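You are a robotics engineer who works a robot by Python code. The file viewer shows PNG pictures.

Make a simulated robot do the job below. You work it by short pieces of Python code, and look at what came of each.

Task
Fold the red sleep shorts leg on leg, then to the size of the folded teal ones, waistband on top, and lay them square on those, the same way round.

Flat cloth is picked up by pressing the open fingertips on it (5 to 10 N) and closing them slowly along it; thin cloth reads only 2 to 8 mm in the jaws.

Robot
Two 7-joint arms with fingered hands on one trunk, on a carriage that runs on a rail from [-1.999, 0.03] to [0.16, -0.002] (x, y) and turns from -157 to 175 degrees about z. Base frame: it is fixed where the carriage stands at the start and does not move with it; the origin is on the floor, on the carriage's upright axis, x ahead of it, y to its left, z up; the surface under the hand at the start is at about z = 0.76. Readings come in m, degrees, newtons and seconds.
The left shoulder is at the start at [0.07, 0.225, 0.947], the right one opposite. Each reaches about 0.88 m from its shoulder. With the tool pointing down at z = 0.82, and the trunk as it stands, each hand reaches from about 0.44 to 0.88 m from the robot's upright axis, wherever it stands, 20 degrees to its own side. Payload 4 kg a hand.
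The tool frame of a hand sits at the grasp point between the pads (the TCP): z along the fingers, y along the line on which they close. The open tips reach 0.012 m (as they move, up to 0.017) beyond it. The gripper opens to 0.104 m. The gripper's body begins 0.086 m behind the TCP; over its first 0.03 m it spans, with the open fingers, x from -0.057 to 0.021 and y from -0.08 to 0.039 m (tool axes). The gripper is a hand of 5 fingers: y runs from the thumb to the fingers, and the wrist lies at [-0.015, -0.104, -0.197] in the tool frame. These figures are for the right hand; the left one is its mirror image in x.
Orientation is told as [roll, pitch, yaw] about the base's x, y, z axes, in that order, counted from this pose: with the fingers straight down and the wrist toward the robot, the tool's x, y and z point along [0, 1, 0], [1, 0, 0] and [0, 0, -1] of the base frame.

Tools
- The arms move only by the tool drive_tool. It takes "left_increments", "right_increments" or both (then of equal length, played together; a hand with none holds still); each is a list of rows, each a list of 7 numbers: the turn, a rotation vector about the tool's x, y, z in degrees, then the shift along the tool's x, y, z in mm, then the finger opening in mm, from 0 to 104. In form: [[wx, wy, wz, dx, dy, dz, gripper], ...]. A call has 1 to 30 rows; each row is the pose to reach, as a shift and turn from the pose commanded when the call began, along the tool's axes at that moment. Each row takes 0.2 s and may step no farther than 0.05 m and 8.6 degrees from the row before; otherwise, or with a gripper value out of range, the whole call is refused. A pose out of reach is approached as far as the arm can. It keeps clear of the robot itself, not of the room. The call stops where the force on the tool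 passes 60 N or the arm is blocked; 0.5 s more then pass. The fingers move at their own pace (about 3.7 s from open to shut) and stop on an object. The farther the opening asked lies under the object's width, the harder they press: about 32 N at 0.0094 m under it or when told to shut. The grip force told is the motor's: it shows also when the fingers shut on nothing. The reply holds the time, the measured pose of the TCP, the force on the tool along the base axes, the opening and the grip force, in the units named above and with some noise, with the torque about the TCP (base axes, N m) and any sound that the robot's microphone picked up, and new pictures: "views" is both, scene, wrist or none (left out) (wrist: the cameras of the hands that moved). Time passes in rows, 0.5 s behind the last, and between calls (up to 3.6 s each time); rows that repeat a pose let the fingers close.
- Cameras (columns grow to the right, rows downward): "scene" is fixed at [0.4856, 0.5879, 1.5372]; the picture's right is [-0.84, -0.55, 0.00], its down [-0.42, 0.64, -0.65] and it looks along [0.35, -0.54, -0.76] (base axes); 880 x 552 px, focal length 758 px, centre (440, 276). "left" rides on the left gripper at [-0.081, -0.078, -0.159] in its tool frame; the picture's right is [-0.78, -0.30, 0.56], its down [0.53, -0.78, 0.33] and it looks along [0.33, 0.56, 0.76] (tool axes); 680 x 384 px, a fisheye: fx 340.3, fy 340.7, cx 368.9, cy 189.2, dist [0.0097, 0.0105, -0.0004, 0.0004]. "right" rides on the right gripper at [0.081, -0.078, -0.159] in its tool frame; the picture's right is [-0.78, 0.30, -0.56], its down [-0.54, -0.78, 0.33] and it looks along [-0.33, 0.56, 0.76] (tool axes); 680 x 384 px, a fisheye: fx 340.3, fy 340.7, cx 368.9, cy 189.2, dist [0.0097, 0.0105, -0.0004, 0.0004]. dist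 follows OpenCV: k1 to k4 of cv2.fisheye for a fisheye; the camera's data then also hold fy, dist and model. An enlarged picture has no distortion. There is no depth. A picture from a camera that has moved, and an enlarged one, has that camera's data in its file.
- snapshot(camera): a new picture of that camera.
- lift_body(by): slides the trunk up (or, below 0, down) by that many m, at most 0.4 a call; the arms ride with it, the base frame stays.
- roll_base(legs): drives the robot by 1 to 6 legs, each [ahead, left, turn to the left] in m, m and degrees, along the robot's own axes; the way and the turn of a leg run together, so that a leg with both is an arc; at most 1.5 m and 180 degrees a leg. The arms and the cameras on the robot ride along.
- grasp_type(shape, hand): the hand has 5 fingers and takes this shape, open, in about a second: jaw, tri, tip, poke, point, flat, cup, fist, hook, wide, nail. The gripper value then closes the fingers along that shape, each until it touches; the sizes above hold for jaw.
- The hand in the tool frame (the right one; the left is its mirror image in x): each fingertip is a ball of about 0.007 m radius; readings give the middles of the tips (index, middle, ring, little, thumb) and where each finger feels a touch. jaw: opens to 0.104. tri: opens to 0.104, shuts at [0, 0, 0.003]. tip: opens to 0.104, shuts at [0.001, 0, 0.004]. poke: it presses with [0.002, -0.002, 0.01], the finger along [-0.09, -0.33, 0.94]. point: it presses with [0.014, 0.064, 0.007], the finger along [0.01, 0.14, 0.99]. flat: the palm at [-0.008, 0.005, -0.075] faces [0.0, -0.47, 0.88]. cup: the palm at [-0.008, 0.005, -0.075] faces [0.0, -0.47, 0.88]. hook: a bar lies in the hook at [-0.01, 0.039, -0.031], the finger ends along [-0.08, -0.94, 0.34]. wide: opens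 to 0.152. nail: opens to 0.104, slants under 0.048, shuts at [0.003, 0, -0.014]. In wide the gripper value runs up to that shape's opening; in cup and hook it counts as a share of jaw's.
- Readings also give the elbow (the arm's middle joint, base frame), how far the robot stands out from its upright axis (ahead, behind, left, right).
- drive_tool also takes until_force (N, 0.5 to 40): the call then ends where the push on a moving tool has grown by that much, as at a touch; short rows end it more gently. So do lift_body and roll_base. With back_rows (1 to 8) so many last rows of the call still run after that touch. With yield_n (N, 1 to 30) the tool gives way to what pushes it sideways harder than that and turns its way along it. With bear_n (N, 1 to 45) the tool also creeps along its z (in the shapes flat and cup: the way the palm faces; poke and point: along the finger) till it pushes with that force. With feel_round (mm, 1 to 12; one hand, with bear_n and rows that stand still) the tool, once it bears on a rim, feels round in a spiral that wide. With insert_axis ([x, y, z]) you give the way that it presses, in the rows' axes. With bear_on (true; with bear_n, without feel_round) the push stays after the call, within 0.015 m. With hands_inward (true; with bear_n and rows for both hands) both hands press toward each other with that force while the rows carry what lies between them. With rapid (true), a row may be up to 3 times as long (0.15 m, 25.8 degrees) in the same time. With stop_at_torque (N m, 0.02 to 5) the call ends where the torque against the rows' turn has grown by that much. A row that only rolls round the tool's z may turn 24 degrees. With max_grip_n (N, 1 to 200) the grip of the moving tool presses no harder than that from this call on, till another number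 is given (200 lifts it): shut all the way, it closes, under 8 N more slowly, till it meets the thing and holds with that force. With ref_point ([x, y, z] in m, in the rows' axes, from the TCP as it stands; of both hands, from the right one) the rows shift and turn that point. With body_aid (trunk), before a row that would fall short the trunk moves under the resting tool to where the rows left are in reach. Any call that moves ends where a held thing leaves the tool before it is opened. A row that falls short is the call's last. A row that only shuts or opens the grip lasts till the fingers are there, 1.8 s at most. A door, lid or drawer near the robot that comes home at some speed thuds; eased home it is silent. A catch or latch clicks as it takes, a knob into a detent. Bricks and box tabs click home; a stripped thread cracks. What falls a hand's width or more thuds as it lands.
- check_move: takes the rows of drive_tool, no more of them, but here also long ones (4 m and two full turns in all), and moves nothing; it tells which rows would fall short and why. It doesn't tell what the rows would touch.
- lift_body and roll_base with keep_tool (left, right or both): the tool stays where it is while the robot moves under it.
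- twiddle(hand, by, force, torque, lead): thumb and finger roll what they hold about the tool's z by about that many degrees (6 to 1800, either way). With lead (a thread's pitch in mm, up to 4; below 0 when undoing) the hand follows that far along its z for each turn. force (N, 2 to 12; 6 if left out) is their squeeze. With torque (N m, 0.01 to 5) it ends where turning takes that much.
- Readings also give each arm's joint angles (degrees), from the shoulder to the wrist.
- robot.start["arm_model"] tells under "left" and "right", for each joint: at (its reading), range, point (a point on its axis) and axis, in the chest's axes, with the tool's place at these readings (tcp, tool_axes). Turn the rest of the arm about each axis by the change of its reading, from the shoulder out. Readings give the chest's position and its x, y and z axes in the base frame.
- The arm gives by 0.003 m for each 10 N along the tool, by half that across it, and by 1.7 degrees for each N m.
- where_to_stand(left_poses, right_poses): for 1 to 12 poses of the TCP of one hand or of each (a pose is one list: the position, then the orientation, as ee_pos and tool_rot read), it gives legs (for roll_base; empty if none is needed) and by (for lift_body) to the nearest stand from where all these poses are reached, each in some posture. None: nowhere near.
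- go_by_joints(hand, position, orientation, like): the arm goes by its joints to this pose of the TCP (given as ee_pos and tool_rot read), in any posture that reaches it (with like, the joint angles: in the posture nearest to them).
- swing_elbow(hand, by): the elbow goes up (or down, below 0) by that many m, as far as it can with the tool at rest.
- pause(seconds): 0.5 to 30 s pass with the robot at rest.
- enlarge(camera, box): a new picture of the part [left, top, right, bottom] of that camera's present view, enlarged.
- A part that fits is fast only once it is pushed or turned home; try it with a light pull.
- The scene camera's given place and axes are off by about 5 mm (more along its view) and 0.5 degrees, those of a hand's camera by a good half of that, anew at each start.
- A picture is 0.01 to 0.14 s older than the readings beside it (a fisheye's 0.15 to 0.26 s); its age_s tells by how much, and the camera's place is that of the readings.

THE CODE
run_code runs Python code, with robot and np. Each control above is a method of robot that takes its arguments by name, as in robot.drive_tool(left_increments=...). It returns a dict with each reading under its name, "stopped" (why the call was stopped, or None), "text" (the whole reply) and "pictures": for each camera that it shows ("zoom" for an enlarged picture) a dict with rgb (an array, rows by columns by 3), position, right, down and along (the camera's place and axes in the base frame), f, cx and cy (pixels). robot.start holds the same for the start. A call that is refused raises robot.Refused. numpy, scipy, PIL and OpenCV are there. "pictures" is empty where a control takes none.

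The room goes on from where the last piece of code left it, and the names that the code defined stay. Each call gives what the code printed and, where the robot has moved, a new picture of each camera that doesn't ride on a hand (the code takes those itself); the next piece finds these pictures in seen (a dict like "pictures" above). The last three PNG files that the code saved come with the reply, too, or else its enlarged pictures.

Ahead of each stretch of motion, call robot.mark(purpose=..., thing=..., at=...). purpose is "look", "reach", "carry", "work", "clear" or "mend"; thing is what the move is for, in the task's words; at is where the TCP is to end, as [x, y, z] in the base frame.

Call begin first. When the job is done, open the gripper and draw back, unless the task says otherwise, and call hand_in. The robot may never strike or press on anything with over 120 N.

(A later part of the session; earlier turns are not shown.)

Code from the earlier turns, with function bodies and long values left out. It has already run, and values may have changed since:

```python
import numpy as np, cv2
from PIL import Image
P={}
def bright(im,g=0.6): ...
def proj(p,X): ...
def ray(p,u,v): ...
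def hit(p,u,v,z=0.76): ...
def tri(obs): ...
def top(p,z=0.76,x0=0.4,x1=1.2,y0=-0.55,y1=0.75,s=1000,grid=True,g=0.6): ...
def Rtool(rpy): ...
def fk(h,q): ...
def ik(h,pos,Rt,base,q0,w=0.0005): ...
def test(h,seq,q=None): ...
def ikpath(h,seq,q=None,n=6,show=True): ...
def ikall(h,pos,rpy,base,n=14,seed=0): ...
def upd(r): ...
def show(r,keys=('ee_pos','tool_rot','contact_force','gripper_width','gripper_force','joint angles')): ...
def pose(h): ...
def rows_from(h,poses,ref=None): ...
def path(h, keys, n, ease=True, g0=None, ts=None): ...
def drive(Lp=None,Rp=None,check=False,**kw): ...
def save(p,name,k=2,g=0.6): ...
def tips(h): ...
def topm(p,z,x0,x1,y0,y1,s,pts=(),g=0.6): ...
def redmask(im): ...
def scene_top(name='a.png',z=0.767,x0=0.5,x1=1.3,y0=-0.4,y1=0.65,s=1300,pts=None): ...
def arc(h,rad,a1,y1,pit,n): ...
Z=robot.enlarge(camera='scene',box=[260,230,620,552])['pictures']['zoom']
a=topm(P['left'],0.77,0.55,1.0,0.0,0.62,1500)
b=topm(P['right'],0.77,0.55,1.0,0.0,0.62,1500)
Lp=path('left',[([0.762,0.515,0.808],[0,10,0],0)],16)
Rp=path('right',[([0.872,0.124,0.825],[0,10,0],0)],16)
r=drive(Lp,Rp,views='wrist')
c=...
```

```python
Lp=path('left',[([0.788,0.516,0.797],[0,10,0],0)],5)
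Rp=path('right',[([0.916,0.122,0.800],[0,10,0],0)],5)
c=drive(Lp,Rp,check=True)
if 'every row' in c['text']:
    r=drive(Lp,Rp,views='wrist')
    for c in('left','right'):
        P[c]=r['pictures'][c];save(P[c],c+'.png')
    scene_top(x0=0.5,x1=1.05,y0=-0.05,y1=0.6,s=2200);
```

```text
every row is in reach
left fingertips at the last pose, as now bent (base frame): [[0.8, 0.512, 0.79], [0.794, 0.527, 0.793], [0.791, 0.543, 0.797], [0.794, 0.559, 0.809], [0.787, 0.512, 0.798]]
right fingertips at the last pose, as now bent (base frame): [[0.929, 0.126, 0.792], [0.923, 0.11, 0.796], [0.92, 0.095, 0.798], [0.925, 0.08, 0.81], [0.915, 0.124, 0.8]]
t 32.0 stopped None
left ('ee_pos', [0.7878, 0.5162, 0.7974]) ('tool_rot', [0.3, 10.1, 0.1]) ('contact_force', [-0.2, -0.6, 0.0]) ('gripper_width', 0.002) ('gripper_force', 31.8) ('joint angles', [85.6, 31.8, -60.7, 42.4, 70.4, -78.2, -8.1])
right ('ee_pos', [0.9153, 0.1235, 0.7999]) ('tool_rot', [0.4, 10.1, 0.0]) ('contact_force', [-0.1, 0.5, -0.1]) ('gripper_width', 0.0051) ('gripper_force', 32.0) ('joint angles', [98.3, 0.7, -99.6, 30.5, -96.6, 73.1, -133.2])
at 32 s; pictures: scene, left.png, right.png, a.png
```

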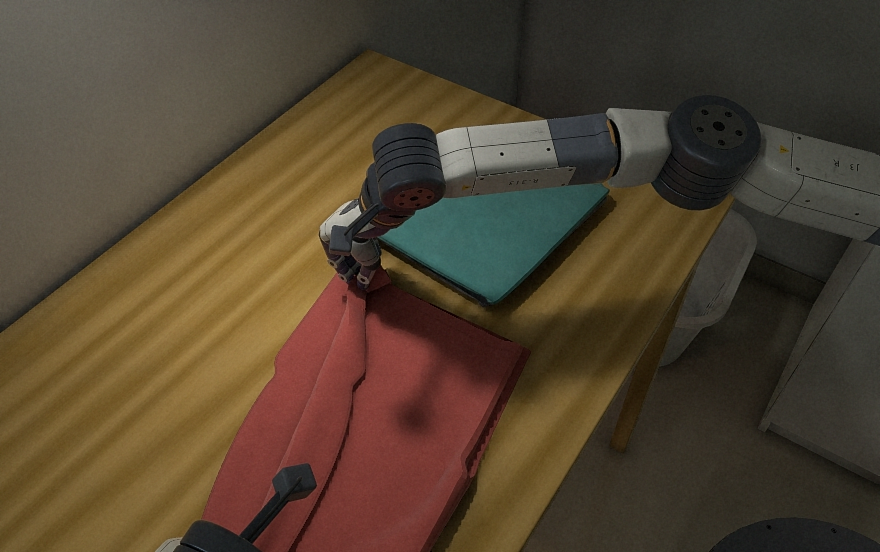

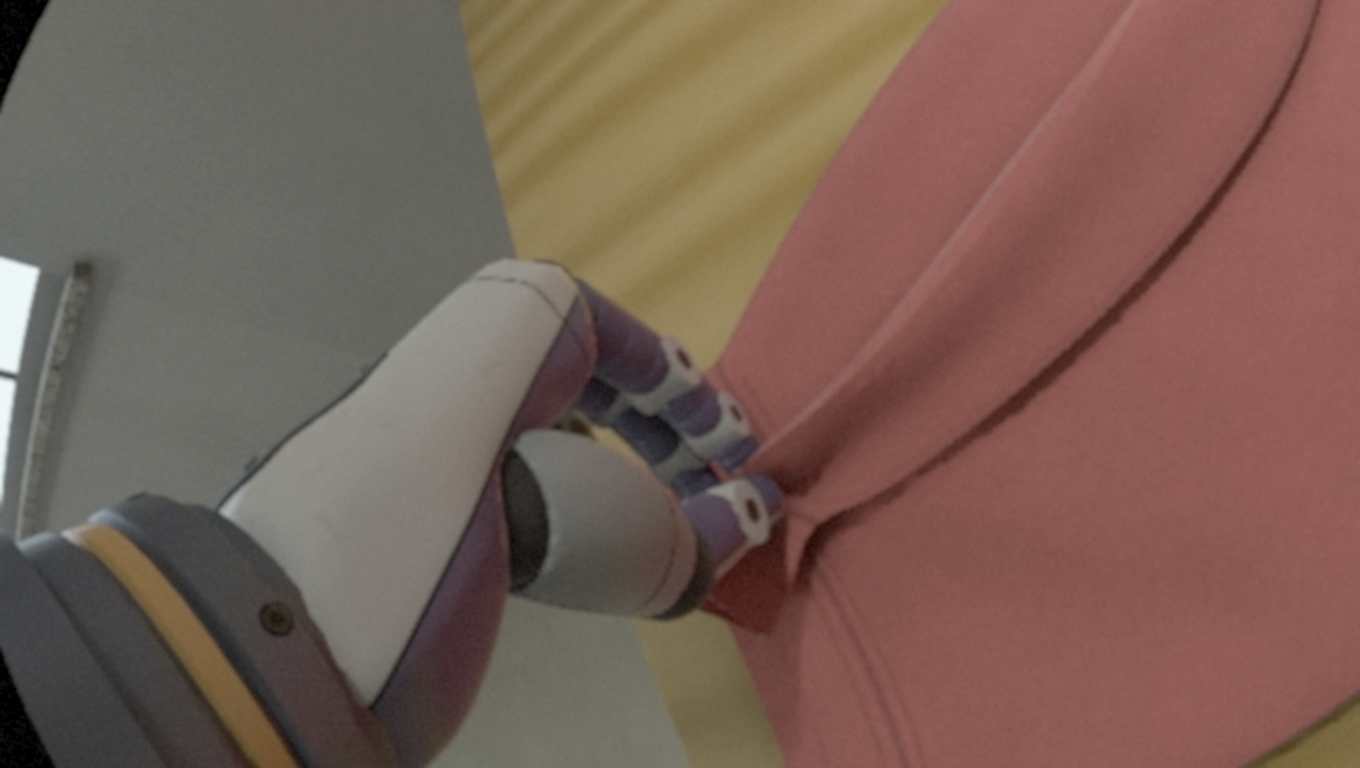

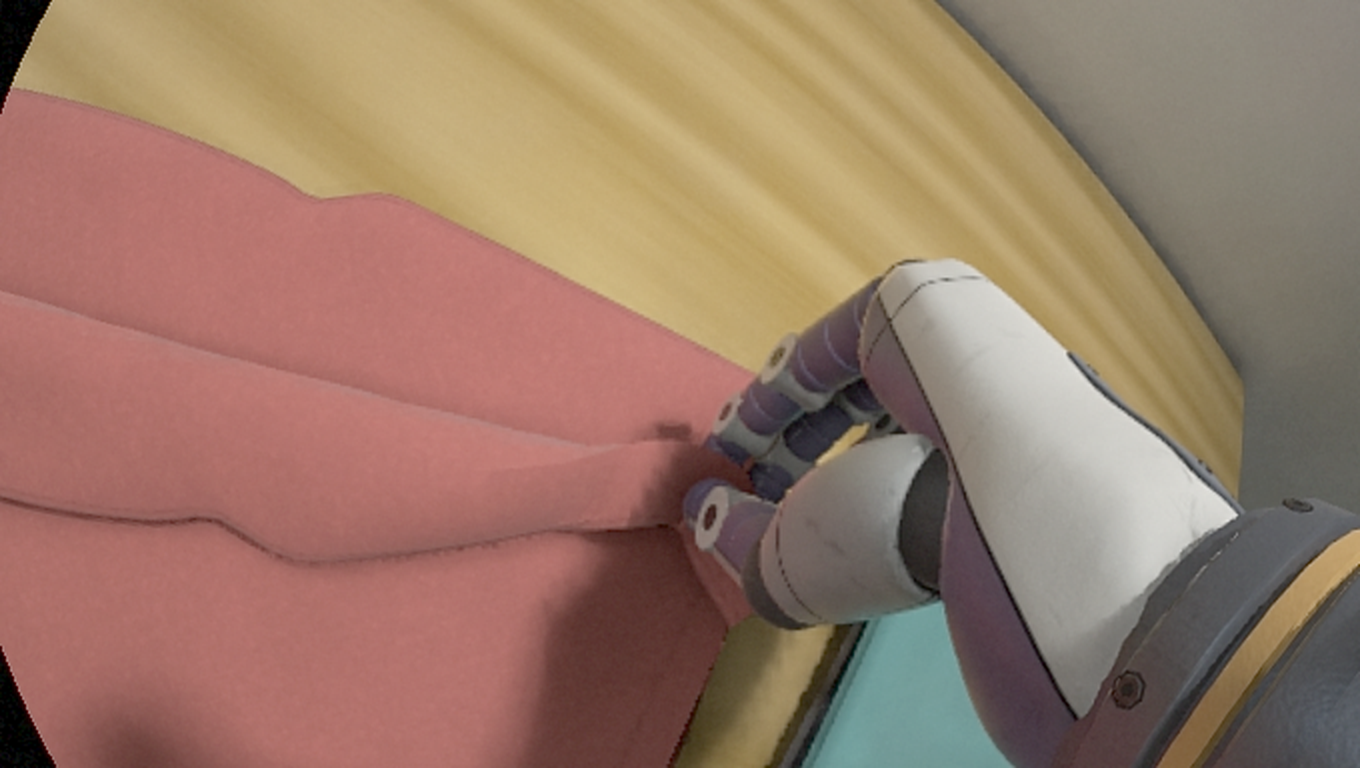

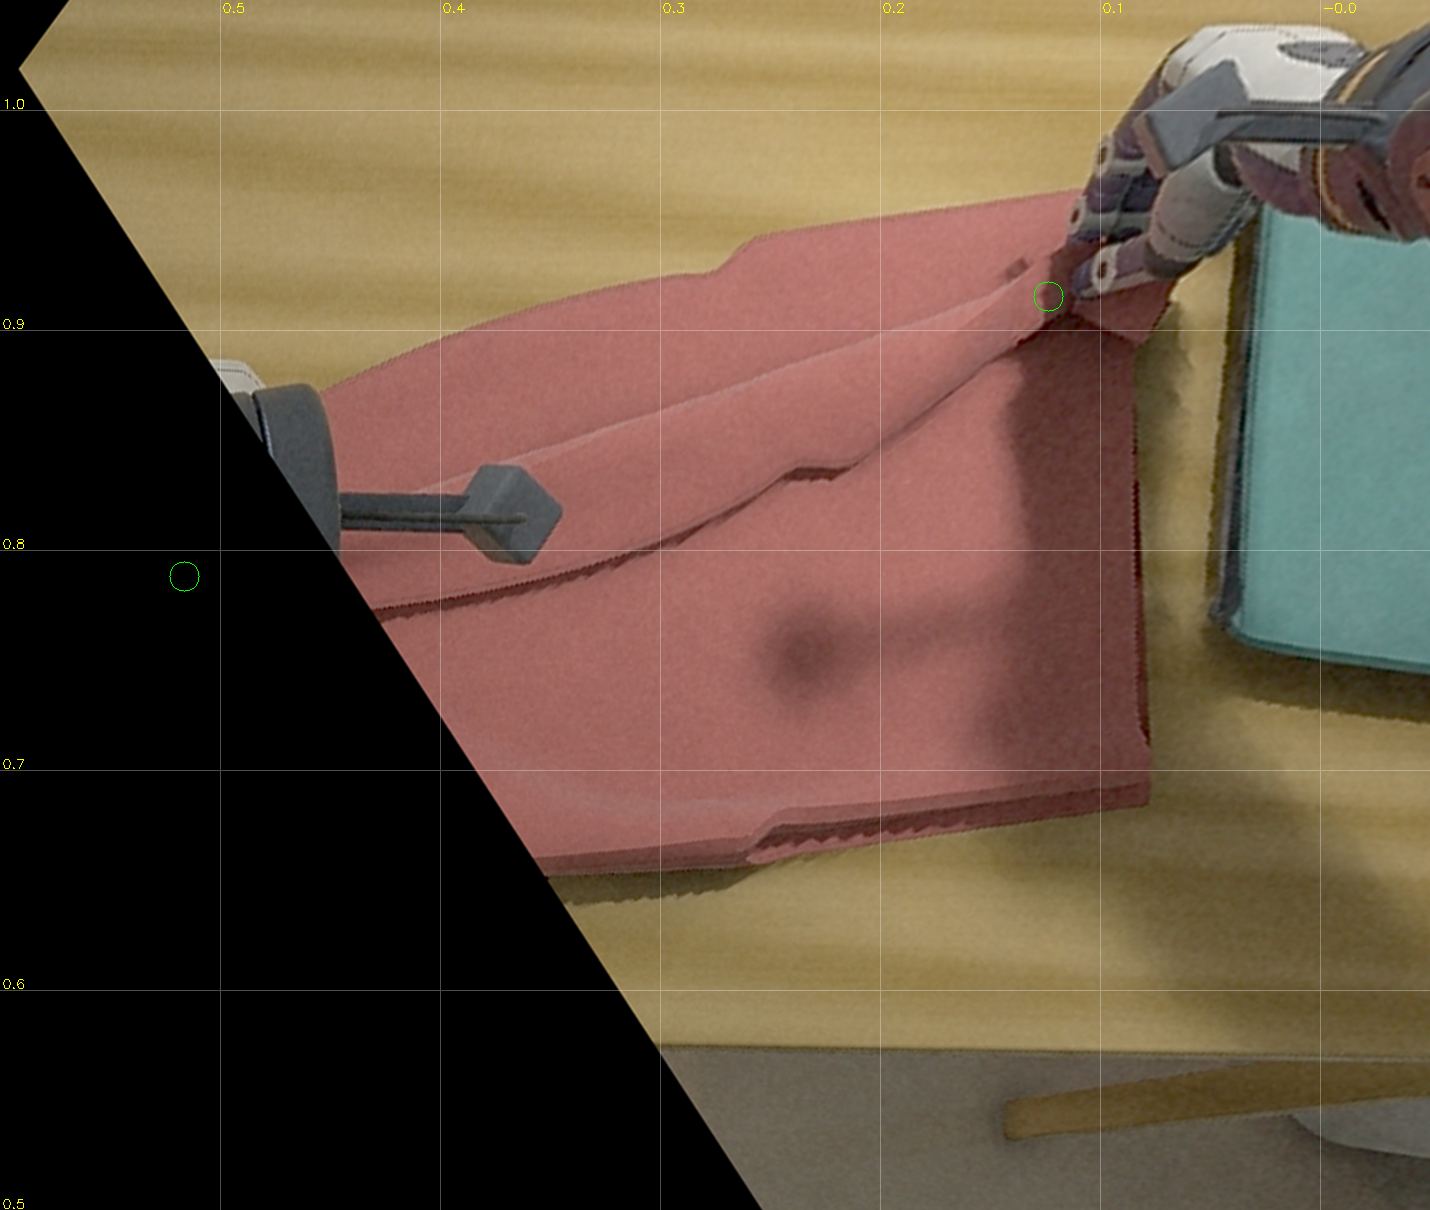

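```python
robot.mark(purpose='clear',thing='red sleep shorts',at=[0.915,0.123,0.815])
def openrise(h,gs,dzs,dxs=None):
    p,Ra=pose(h);dxs=[0]*len(gs) if dxs is None else dxs
    return [(p+[dx,0,dz],Ra,g) for g,dz,dx in zip(gs,dzs,dxs)]
gs=[12,24,36,48,60,70,70,70,70,70];dz=[0,0,.001,.002,.004,.006,.008,.010,.012,.014]
r=drive(openrise('left',gs,dz),openrise('right',gs,dz),views='wrist')
for c in('left','right'):
    P[c]=r['pictures'][c];save(P[c],c+'.png')
scene_top(x0=0.5,x1=1.05,y0=-0.05,y1=0.6,s=2200);
```

```text
t 35.5 stopped None
left ('ee_pos', [0.7876, 0.5163, 0.8117]) ('tool_rot', [0.3, 10.1, 0.1]) ('contact_force', [-0.1, 0.2, 0.1]) ('gripper_width', 0.071) ('gripper_force', 0.0) ('joint angles', [87.0, 31.4, -60.5, 41.6, 70.3, -79.5, -8.4])
right ('ee_pos', [0.9163, 0.1222, 0.8137]) ('tool_rot', [0.3, 10.0, -0.2]) ('contact_force', [0.3, 0.1, -0.1]) ('gripper_width', 0.0702) ('gripper_force', 0.0) ('joint angles', [99.4, 0.1, -99.2, 29.0, -96.2, 74.2, -134.4])
at 36 s; pictures: scene, left.png, right.png, a.png
```

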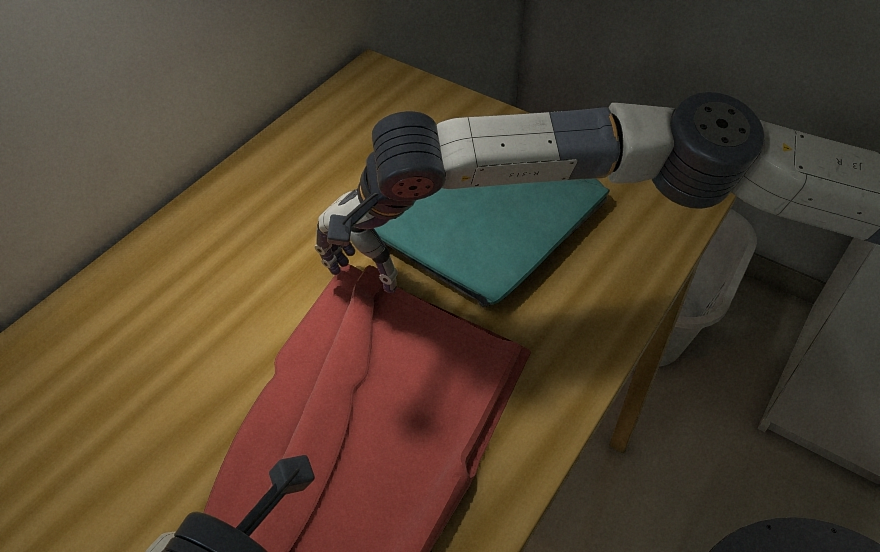

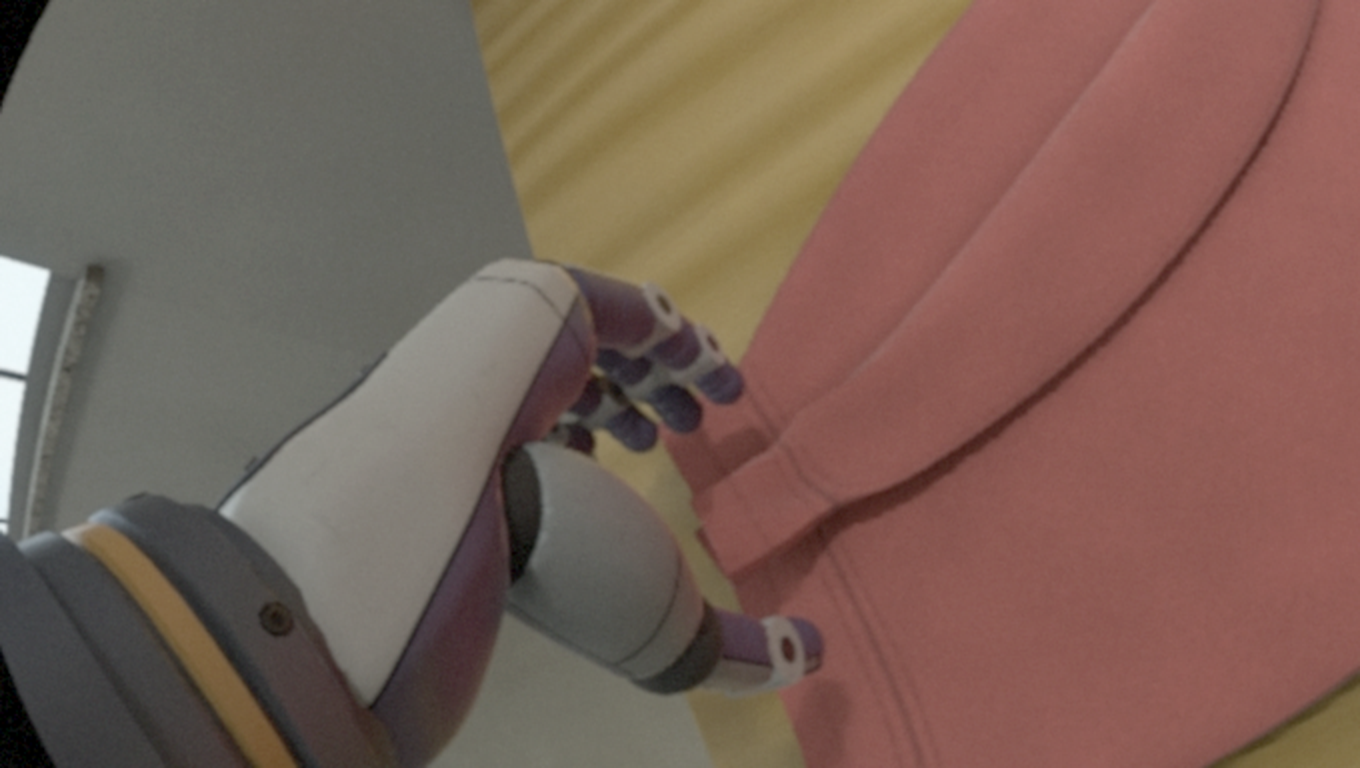

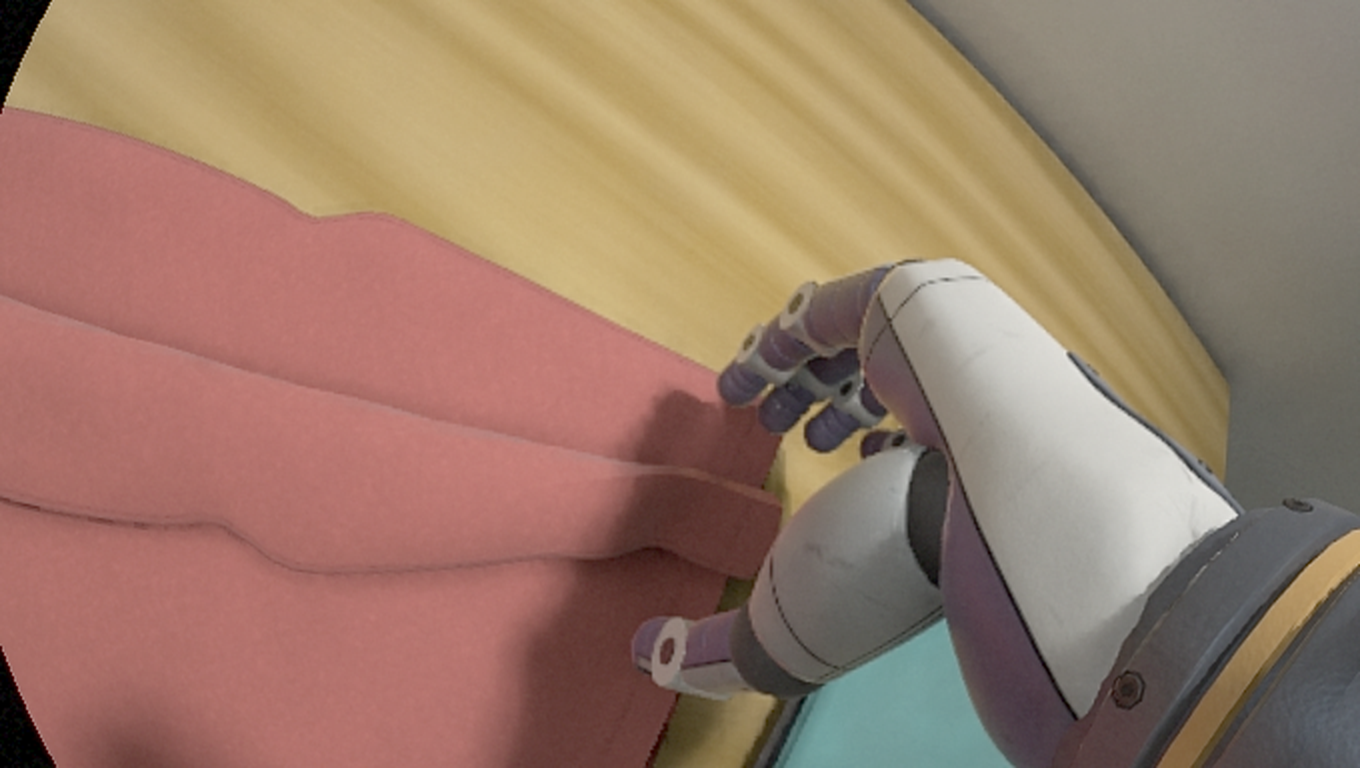

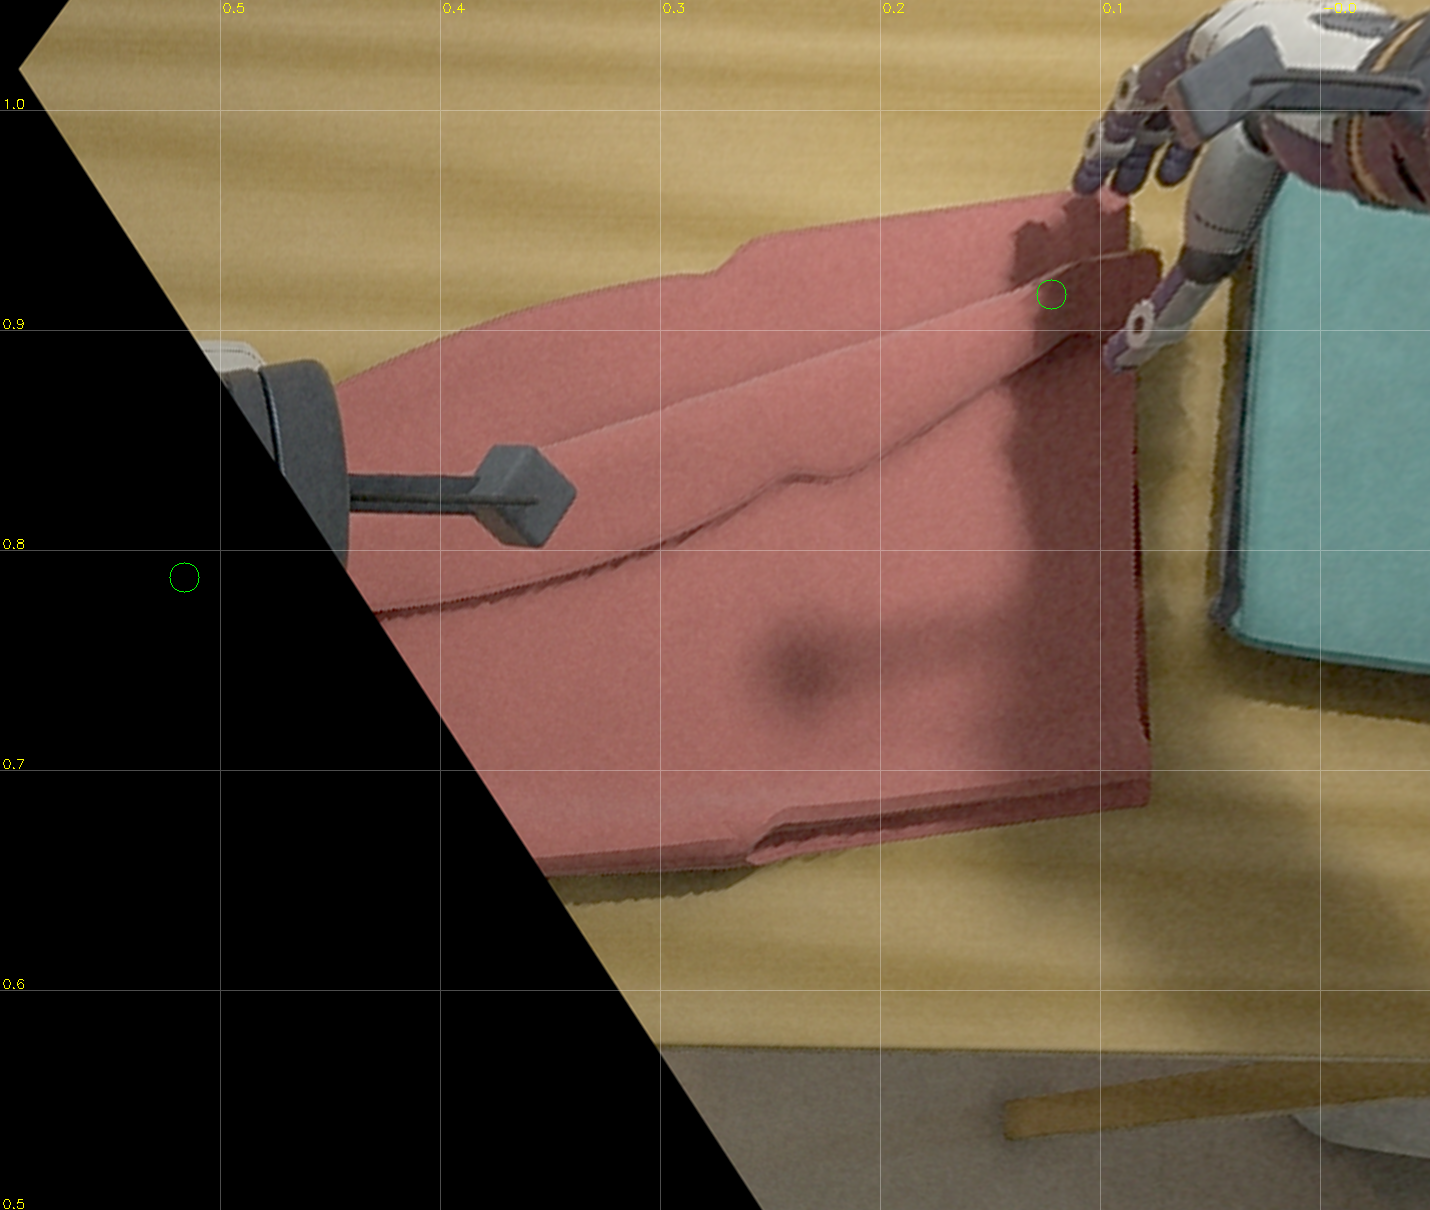

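```python
ZS=robot.enlarge(camera='scene',box=[200,240,480,552])['pictures']['zoom'];save(ZS,'a.png',k=1.8,g=0.55)
ZR=robot.enlarge(camera='right',box=[60,170,420,350])['pictures']['zoom'];save(ZR,'b.png',k=2,g=0.55)
ZL=robot.enlarge(camera='left',box=[310,90,620,340])['pictures']['zoom'];save(ZL,'c.png',k=2,g=0.55)
print(ZS['rgb'].shape,ZR['rgb'].shape,ZL['rgb'].shape)
print(tips('left'),tips('right'))
```

```text
(552, 880, 3) (680, 680, 3) (680, 680, 3)
[[0.828 0.51  0.801]
 [0.827 0.527 0.8  ]
 [0.828 0.544 0.805]
 [0.833 0.56  0.816]
 [0.745 0.516 0.816]] [[0.957 0.128 0.803]
 [0.958 0.111 0.802]
 [0.957 0.094 0.805]
 [0.958 0.08  0.819]
 [0.873 0.122 0.819]]
at 36 s; pictures: a.png, b.png, c.png
```

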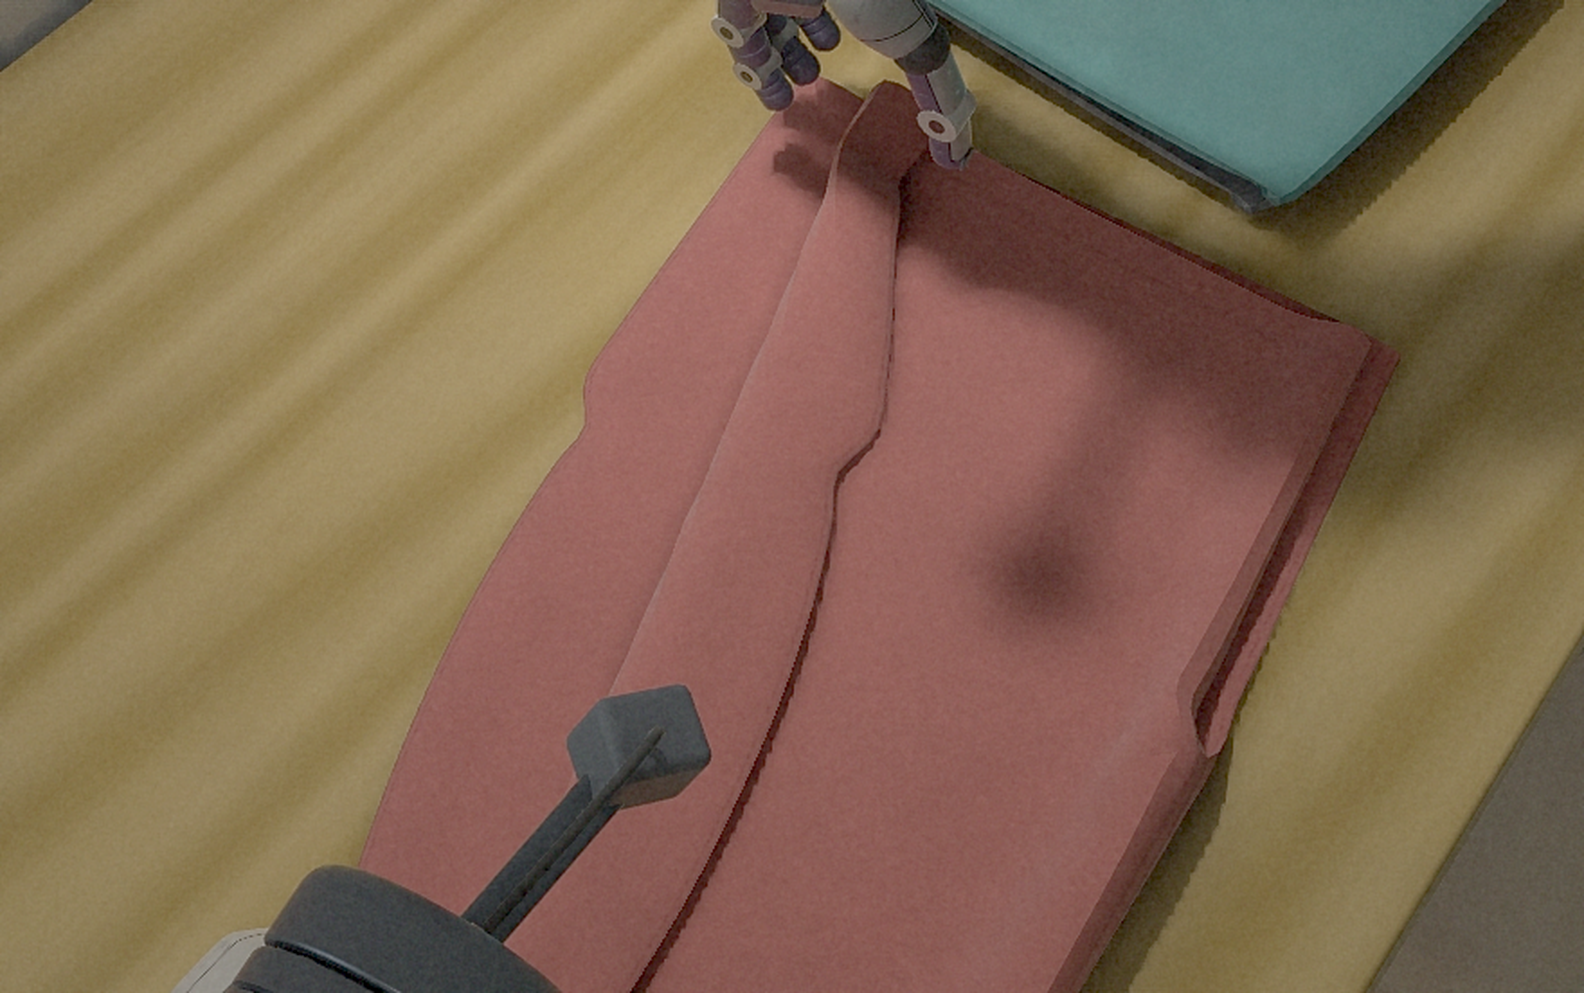

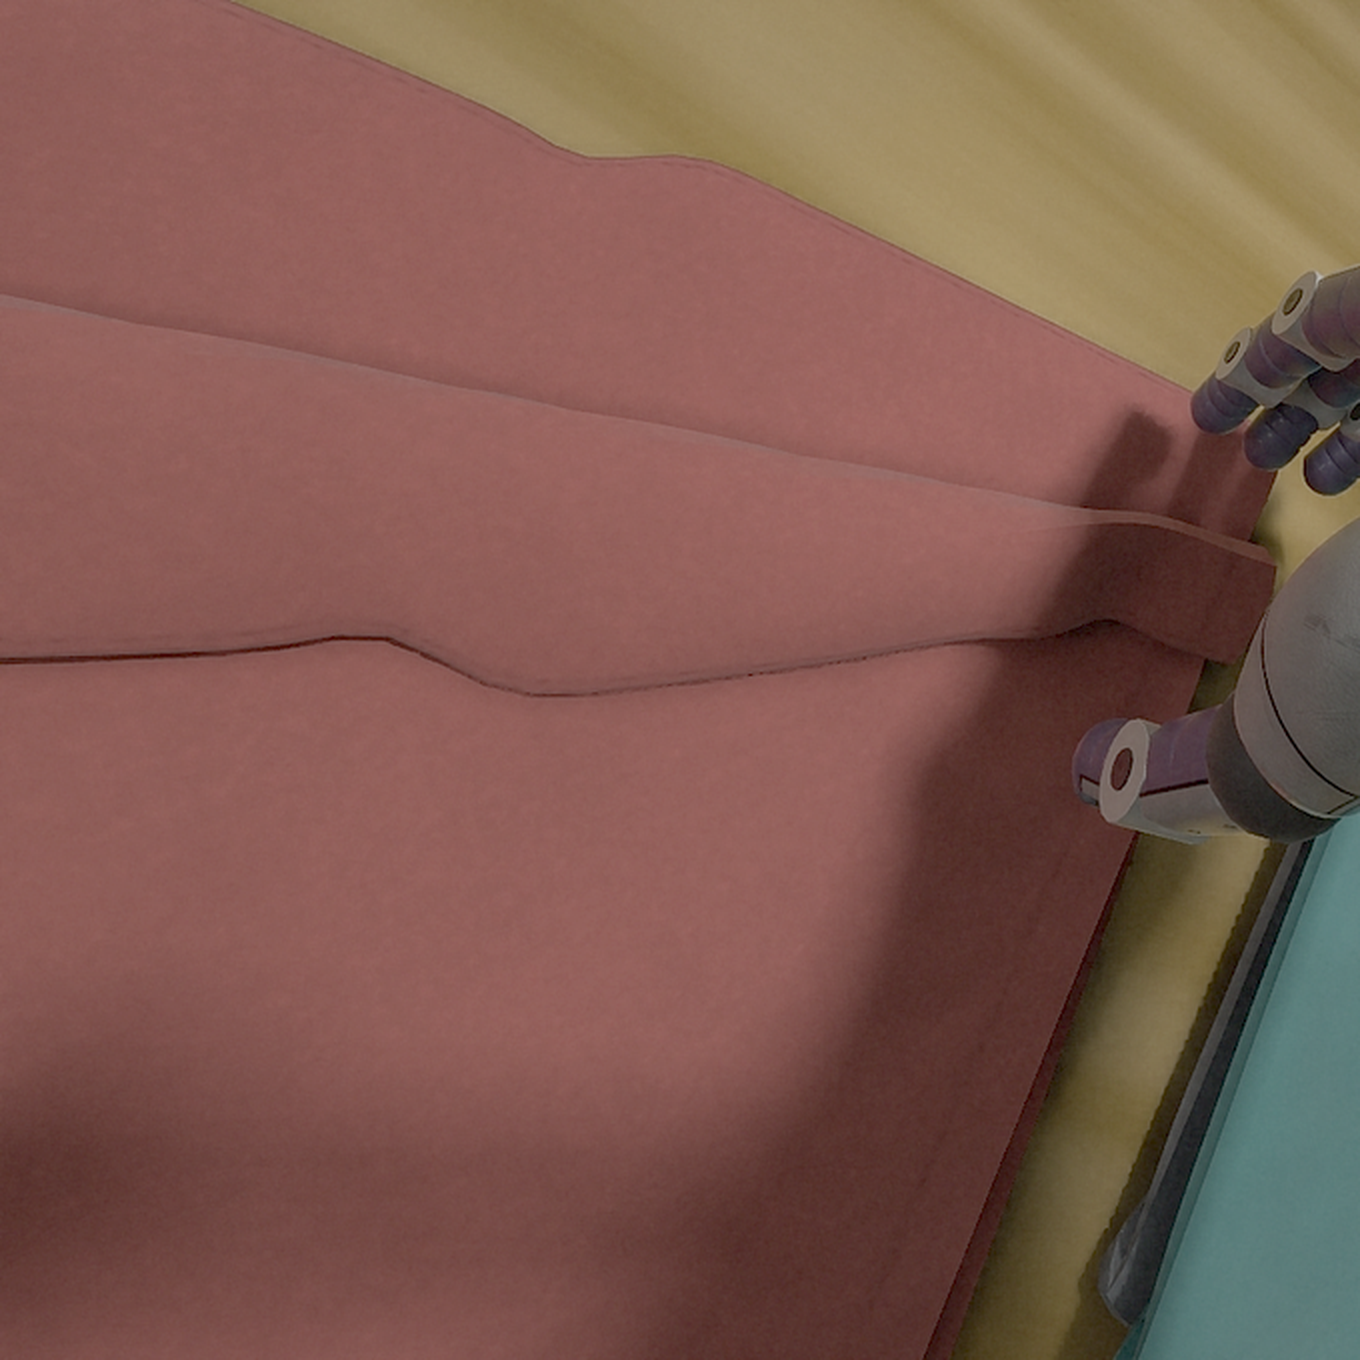

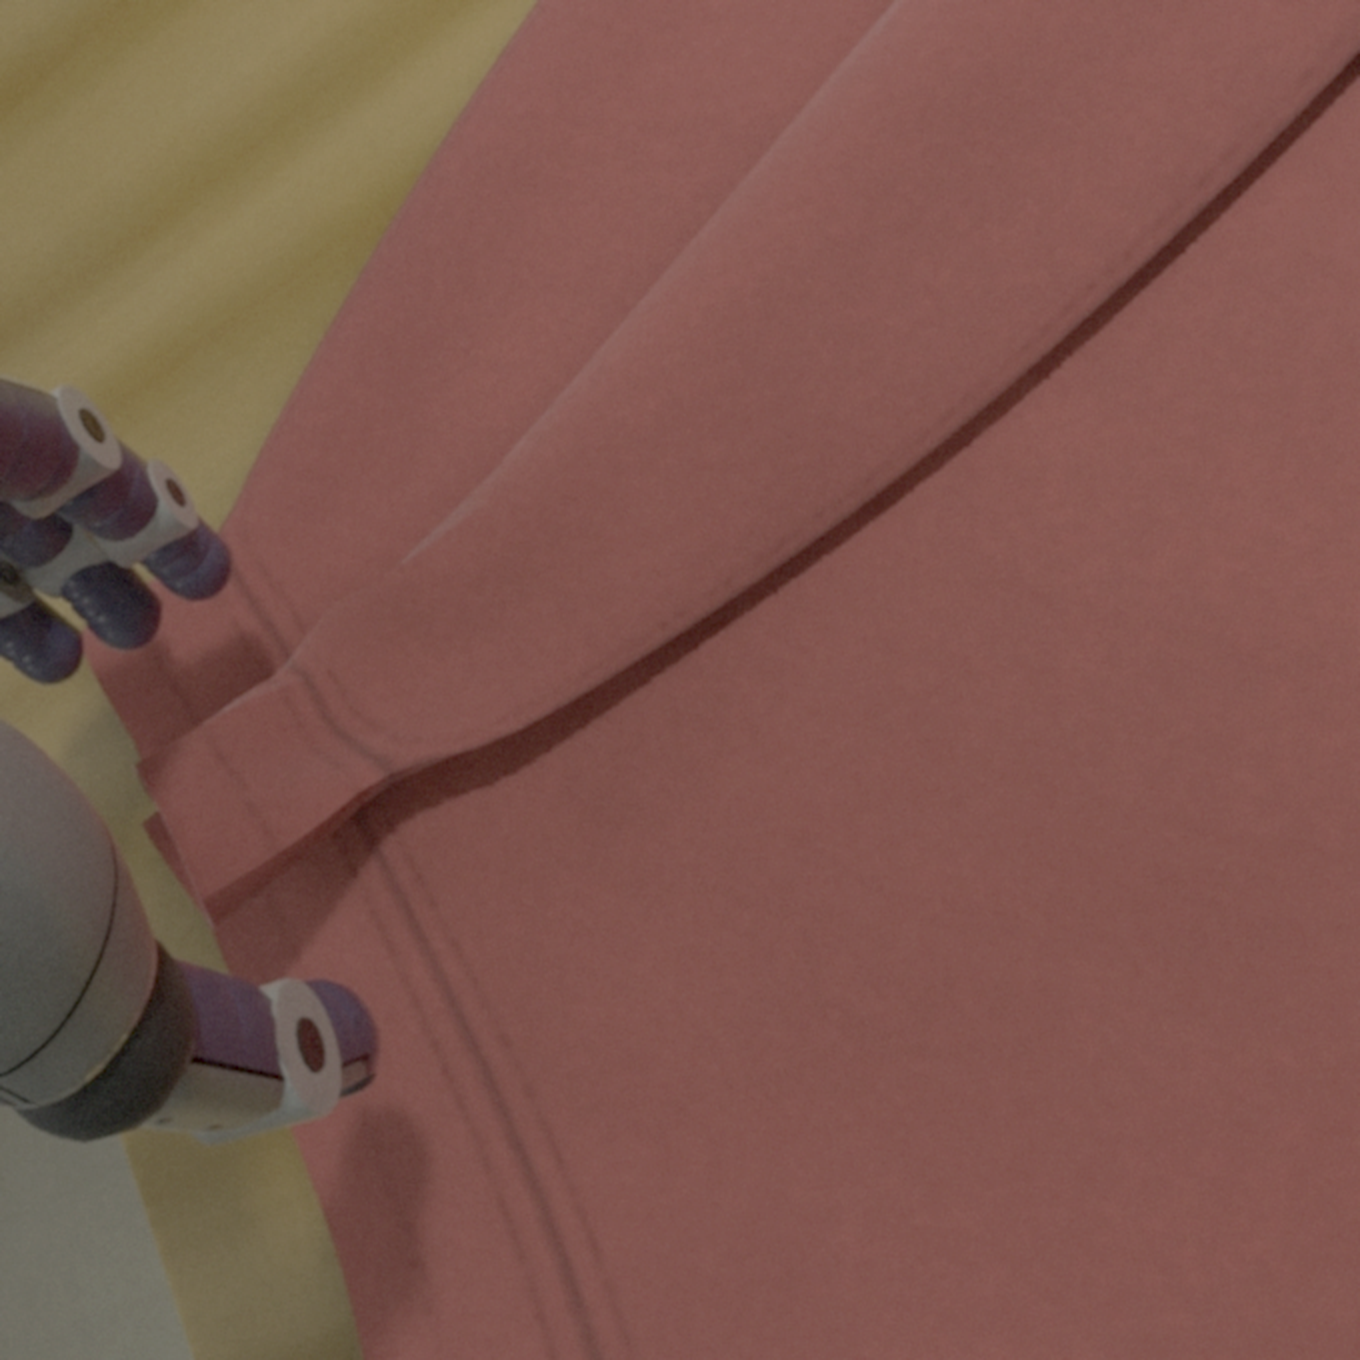

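```python
for n,a,b in [('notch in',(838,473),(385,638)),('notch out',(878,428),(530,695)),('kink',(903,175),(1110,620)),('bottom notch',(583,428),(590,158)),('bottom notch2',(590,365),(705,160)),('flap top corner',(885,82),(1265,548))]:
    print(n,tri([(ZS,a[0]/1.8,a[1]/1.8),(ZR,b[0]/2,b[1]/2)]))
for z in (0.775,0.785,0.795):
    print(z,[hit(ZL,u/2,v/2,z) for u,v in [(390,772),(207,905),(295,665),(800,550),(1100,290)]])
a=topm(P['left'],0.78,0.6,1.0,0.0,0.62,1800)
b=topm(P['right'],0.78,0.6,1.0,0.0,0.62,1800)
Image.fromarray(np.vstack([a,b])).save('c.png')
```

```text
notch in (array([0.836, 0.243, 0.767]), [array([-6. ,  0.8]), array([ 1.8, 10.9])])
notch out (array([0.836, 0.218, 0.765]), [array([-5.6,  1.3]), array([2.5, 9.8])])
kink (array([0.902, 0.114, 0.763]), [array([-5.6,  3. ]), array([4.7, 7.5])])
bottom notch (array([0.935, 0.274, 0.76 ]), [array([-5.6, -2.3]), array([-2.2,  9. ])])
bottom notch2 (array([0.945, 0.255, 0.77 ]), [array([-5. , -2.3]), array([-2.3,  8.1])])
flap top corner (array([0.946, 0.069, 0.749]), [array([-6.6,  4.5]), array([6.3, 7.5])])
0.775 [array([0.782, 0.504, 0.775]), array([0.777, 0.55 , 0.775]), array([0.809, 0.512, 0.775]), array([0.78 , 0.425, 0.775]), array([0.792, 0.37 , 0.775])]
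0.785 [array([0.78 , 0.501, 0.785]), array([0.775, 0.545, 0.785]), array([0.806, 0.508, 0.785]), array([0.778, 0.425, 0.785]), array([0.789, 0.373, 0.785])]
0.795 [array([0.778, 0.497, 0.795]), array([0.774, 0.539, 0.795]), array([0.803, 0.504, 0.795]), array([0.776, 0.426, 0.795]), array([0.787, 0.376, 0.795])]
at 36 s; pictures: c.png
```

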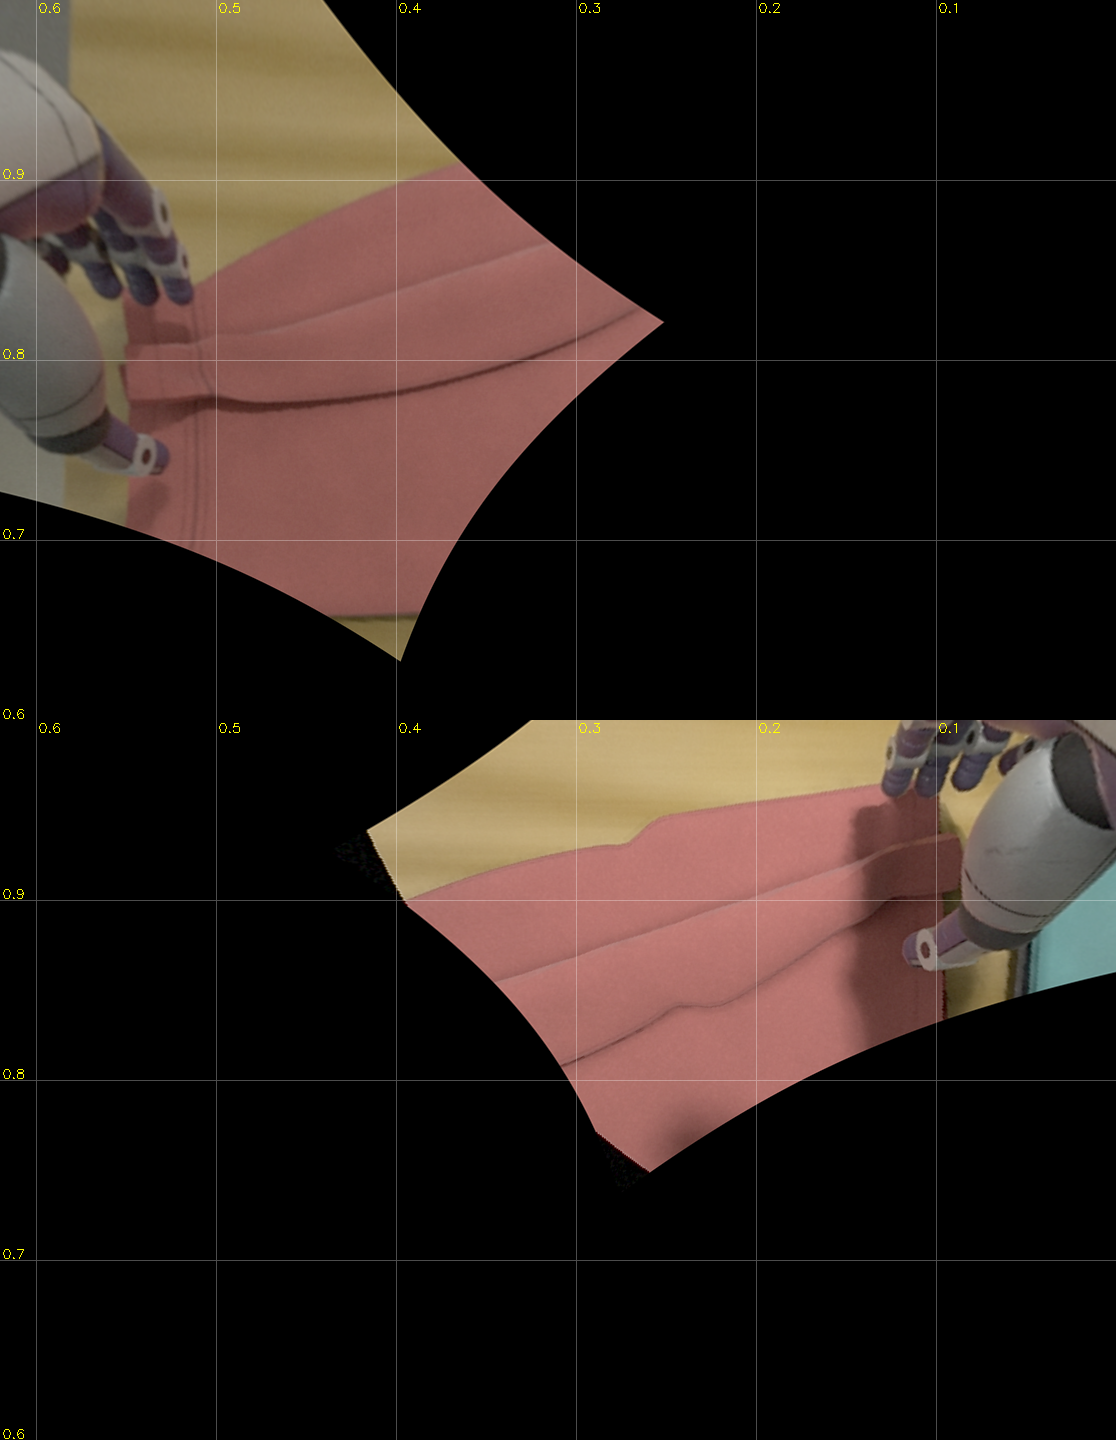

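```python
def thumb_key(pt,rpy,g=104):
    off=np.array([0,-(g/2000+0.007),0.0025])
    return (np.array(pt)-Rtool(rpy)@off,rpy,g)
robot.mark(purpose='mend',thing='red sleep shorts: turn the folded-back side seam out flat',at=[0.99,0.13,0.80])
Lp=path('left',[thumb_key([0.742,0.522,0.797],[0,-8,0],90),thumb_key([0.752,0.524,0.778],[0,-20,0])],7,g0=70)
Rp=path('right',[thumb_key([0.868,0.121,0.797],[0,-8,0],90),thumb_key([0.876,0.120,0.777],[0,-20,0])],7,g0=70)
def line(a,b,n): return [np.array(a)+(np.array(b)-a)*t for t in np.arange(1,n+1)/n]
def tk(pts,rpy): return [(thumb_key(p,rpy)[0],Rtool(rpy),104) for p in pts]
Lp+=tk(line([0.752,0.524,0.778],[0.808,0.516,0.778],7),[0,-20,0])
Rp+=tk(line([0.876,0.120,0.777],[0.926,0.126,0.777],7),[0,-20,0])
c=drive(Lp,Rp,check=True)
if 'every row' in c['text']:
    r=drive(Lp,Rp,views='wrist')
    print(tips('left')[4],tips('right')[4])
    for c in('left','right'):
        P[c]=r['pictures'][c];save(P[c],c+'.png')
    ZS=robot.enlarge(camera='scene',box=[200,240,480,552])['pictures']['zoom'];save(ZS,'a.png',k=1.6,g=0.55)
```

```text
every row is in reach
left fingertips at the last pose, as now bent (base frame): [[0.904, 0.509, 0.811], [0.904, 0.526, 0.811], [0.902, 0.543, 0.815], [0.9, 0.558, 0.827], [0.823, 0.515, 0.783]]
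right fingertips at the last pose, as now bent (base frame): [[1.021, 0.132, 0.81], [1.021, 0.115, 0.81], [1.02, 0.098, 0.814], [1.014, 0.084, 0.824], [0.941, 0.126, 0.782]]
t 38.8 stopped None
left ('ee_pos', [0.863, 0.515, 0.8006]) ('tool_rot', [-0.3, -19.7, -0.3]) ('contact_force', [-0.1, 0.2, 0.0]) ('gripper_width', 0.0959) ('gripper_force', 0.0) ('joint angles', [75.9, 36.7, -55.7, 52.7, 71.4, -46.3, -7.2])
right ('ee_pos', [0.9797, 0.1262, 0.7997]) ('tool_rot', [-0.3, -19.8, 0.2]) ('contact_force', [-0.4, 0.0, 0.6]) ('gripper_width', 0.0987) ('gripper_force', 0.0) ('joint angles', [99.2, 6.0, -112.0, 48.5, -124.6, 55.0, -103.4])
[0.807 0.515 0.78 ] [0.923 0.126 0.777]
at 40 s; pictures: scene, left.png, right.png, a.png
```

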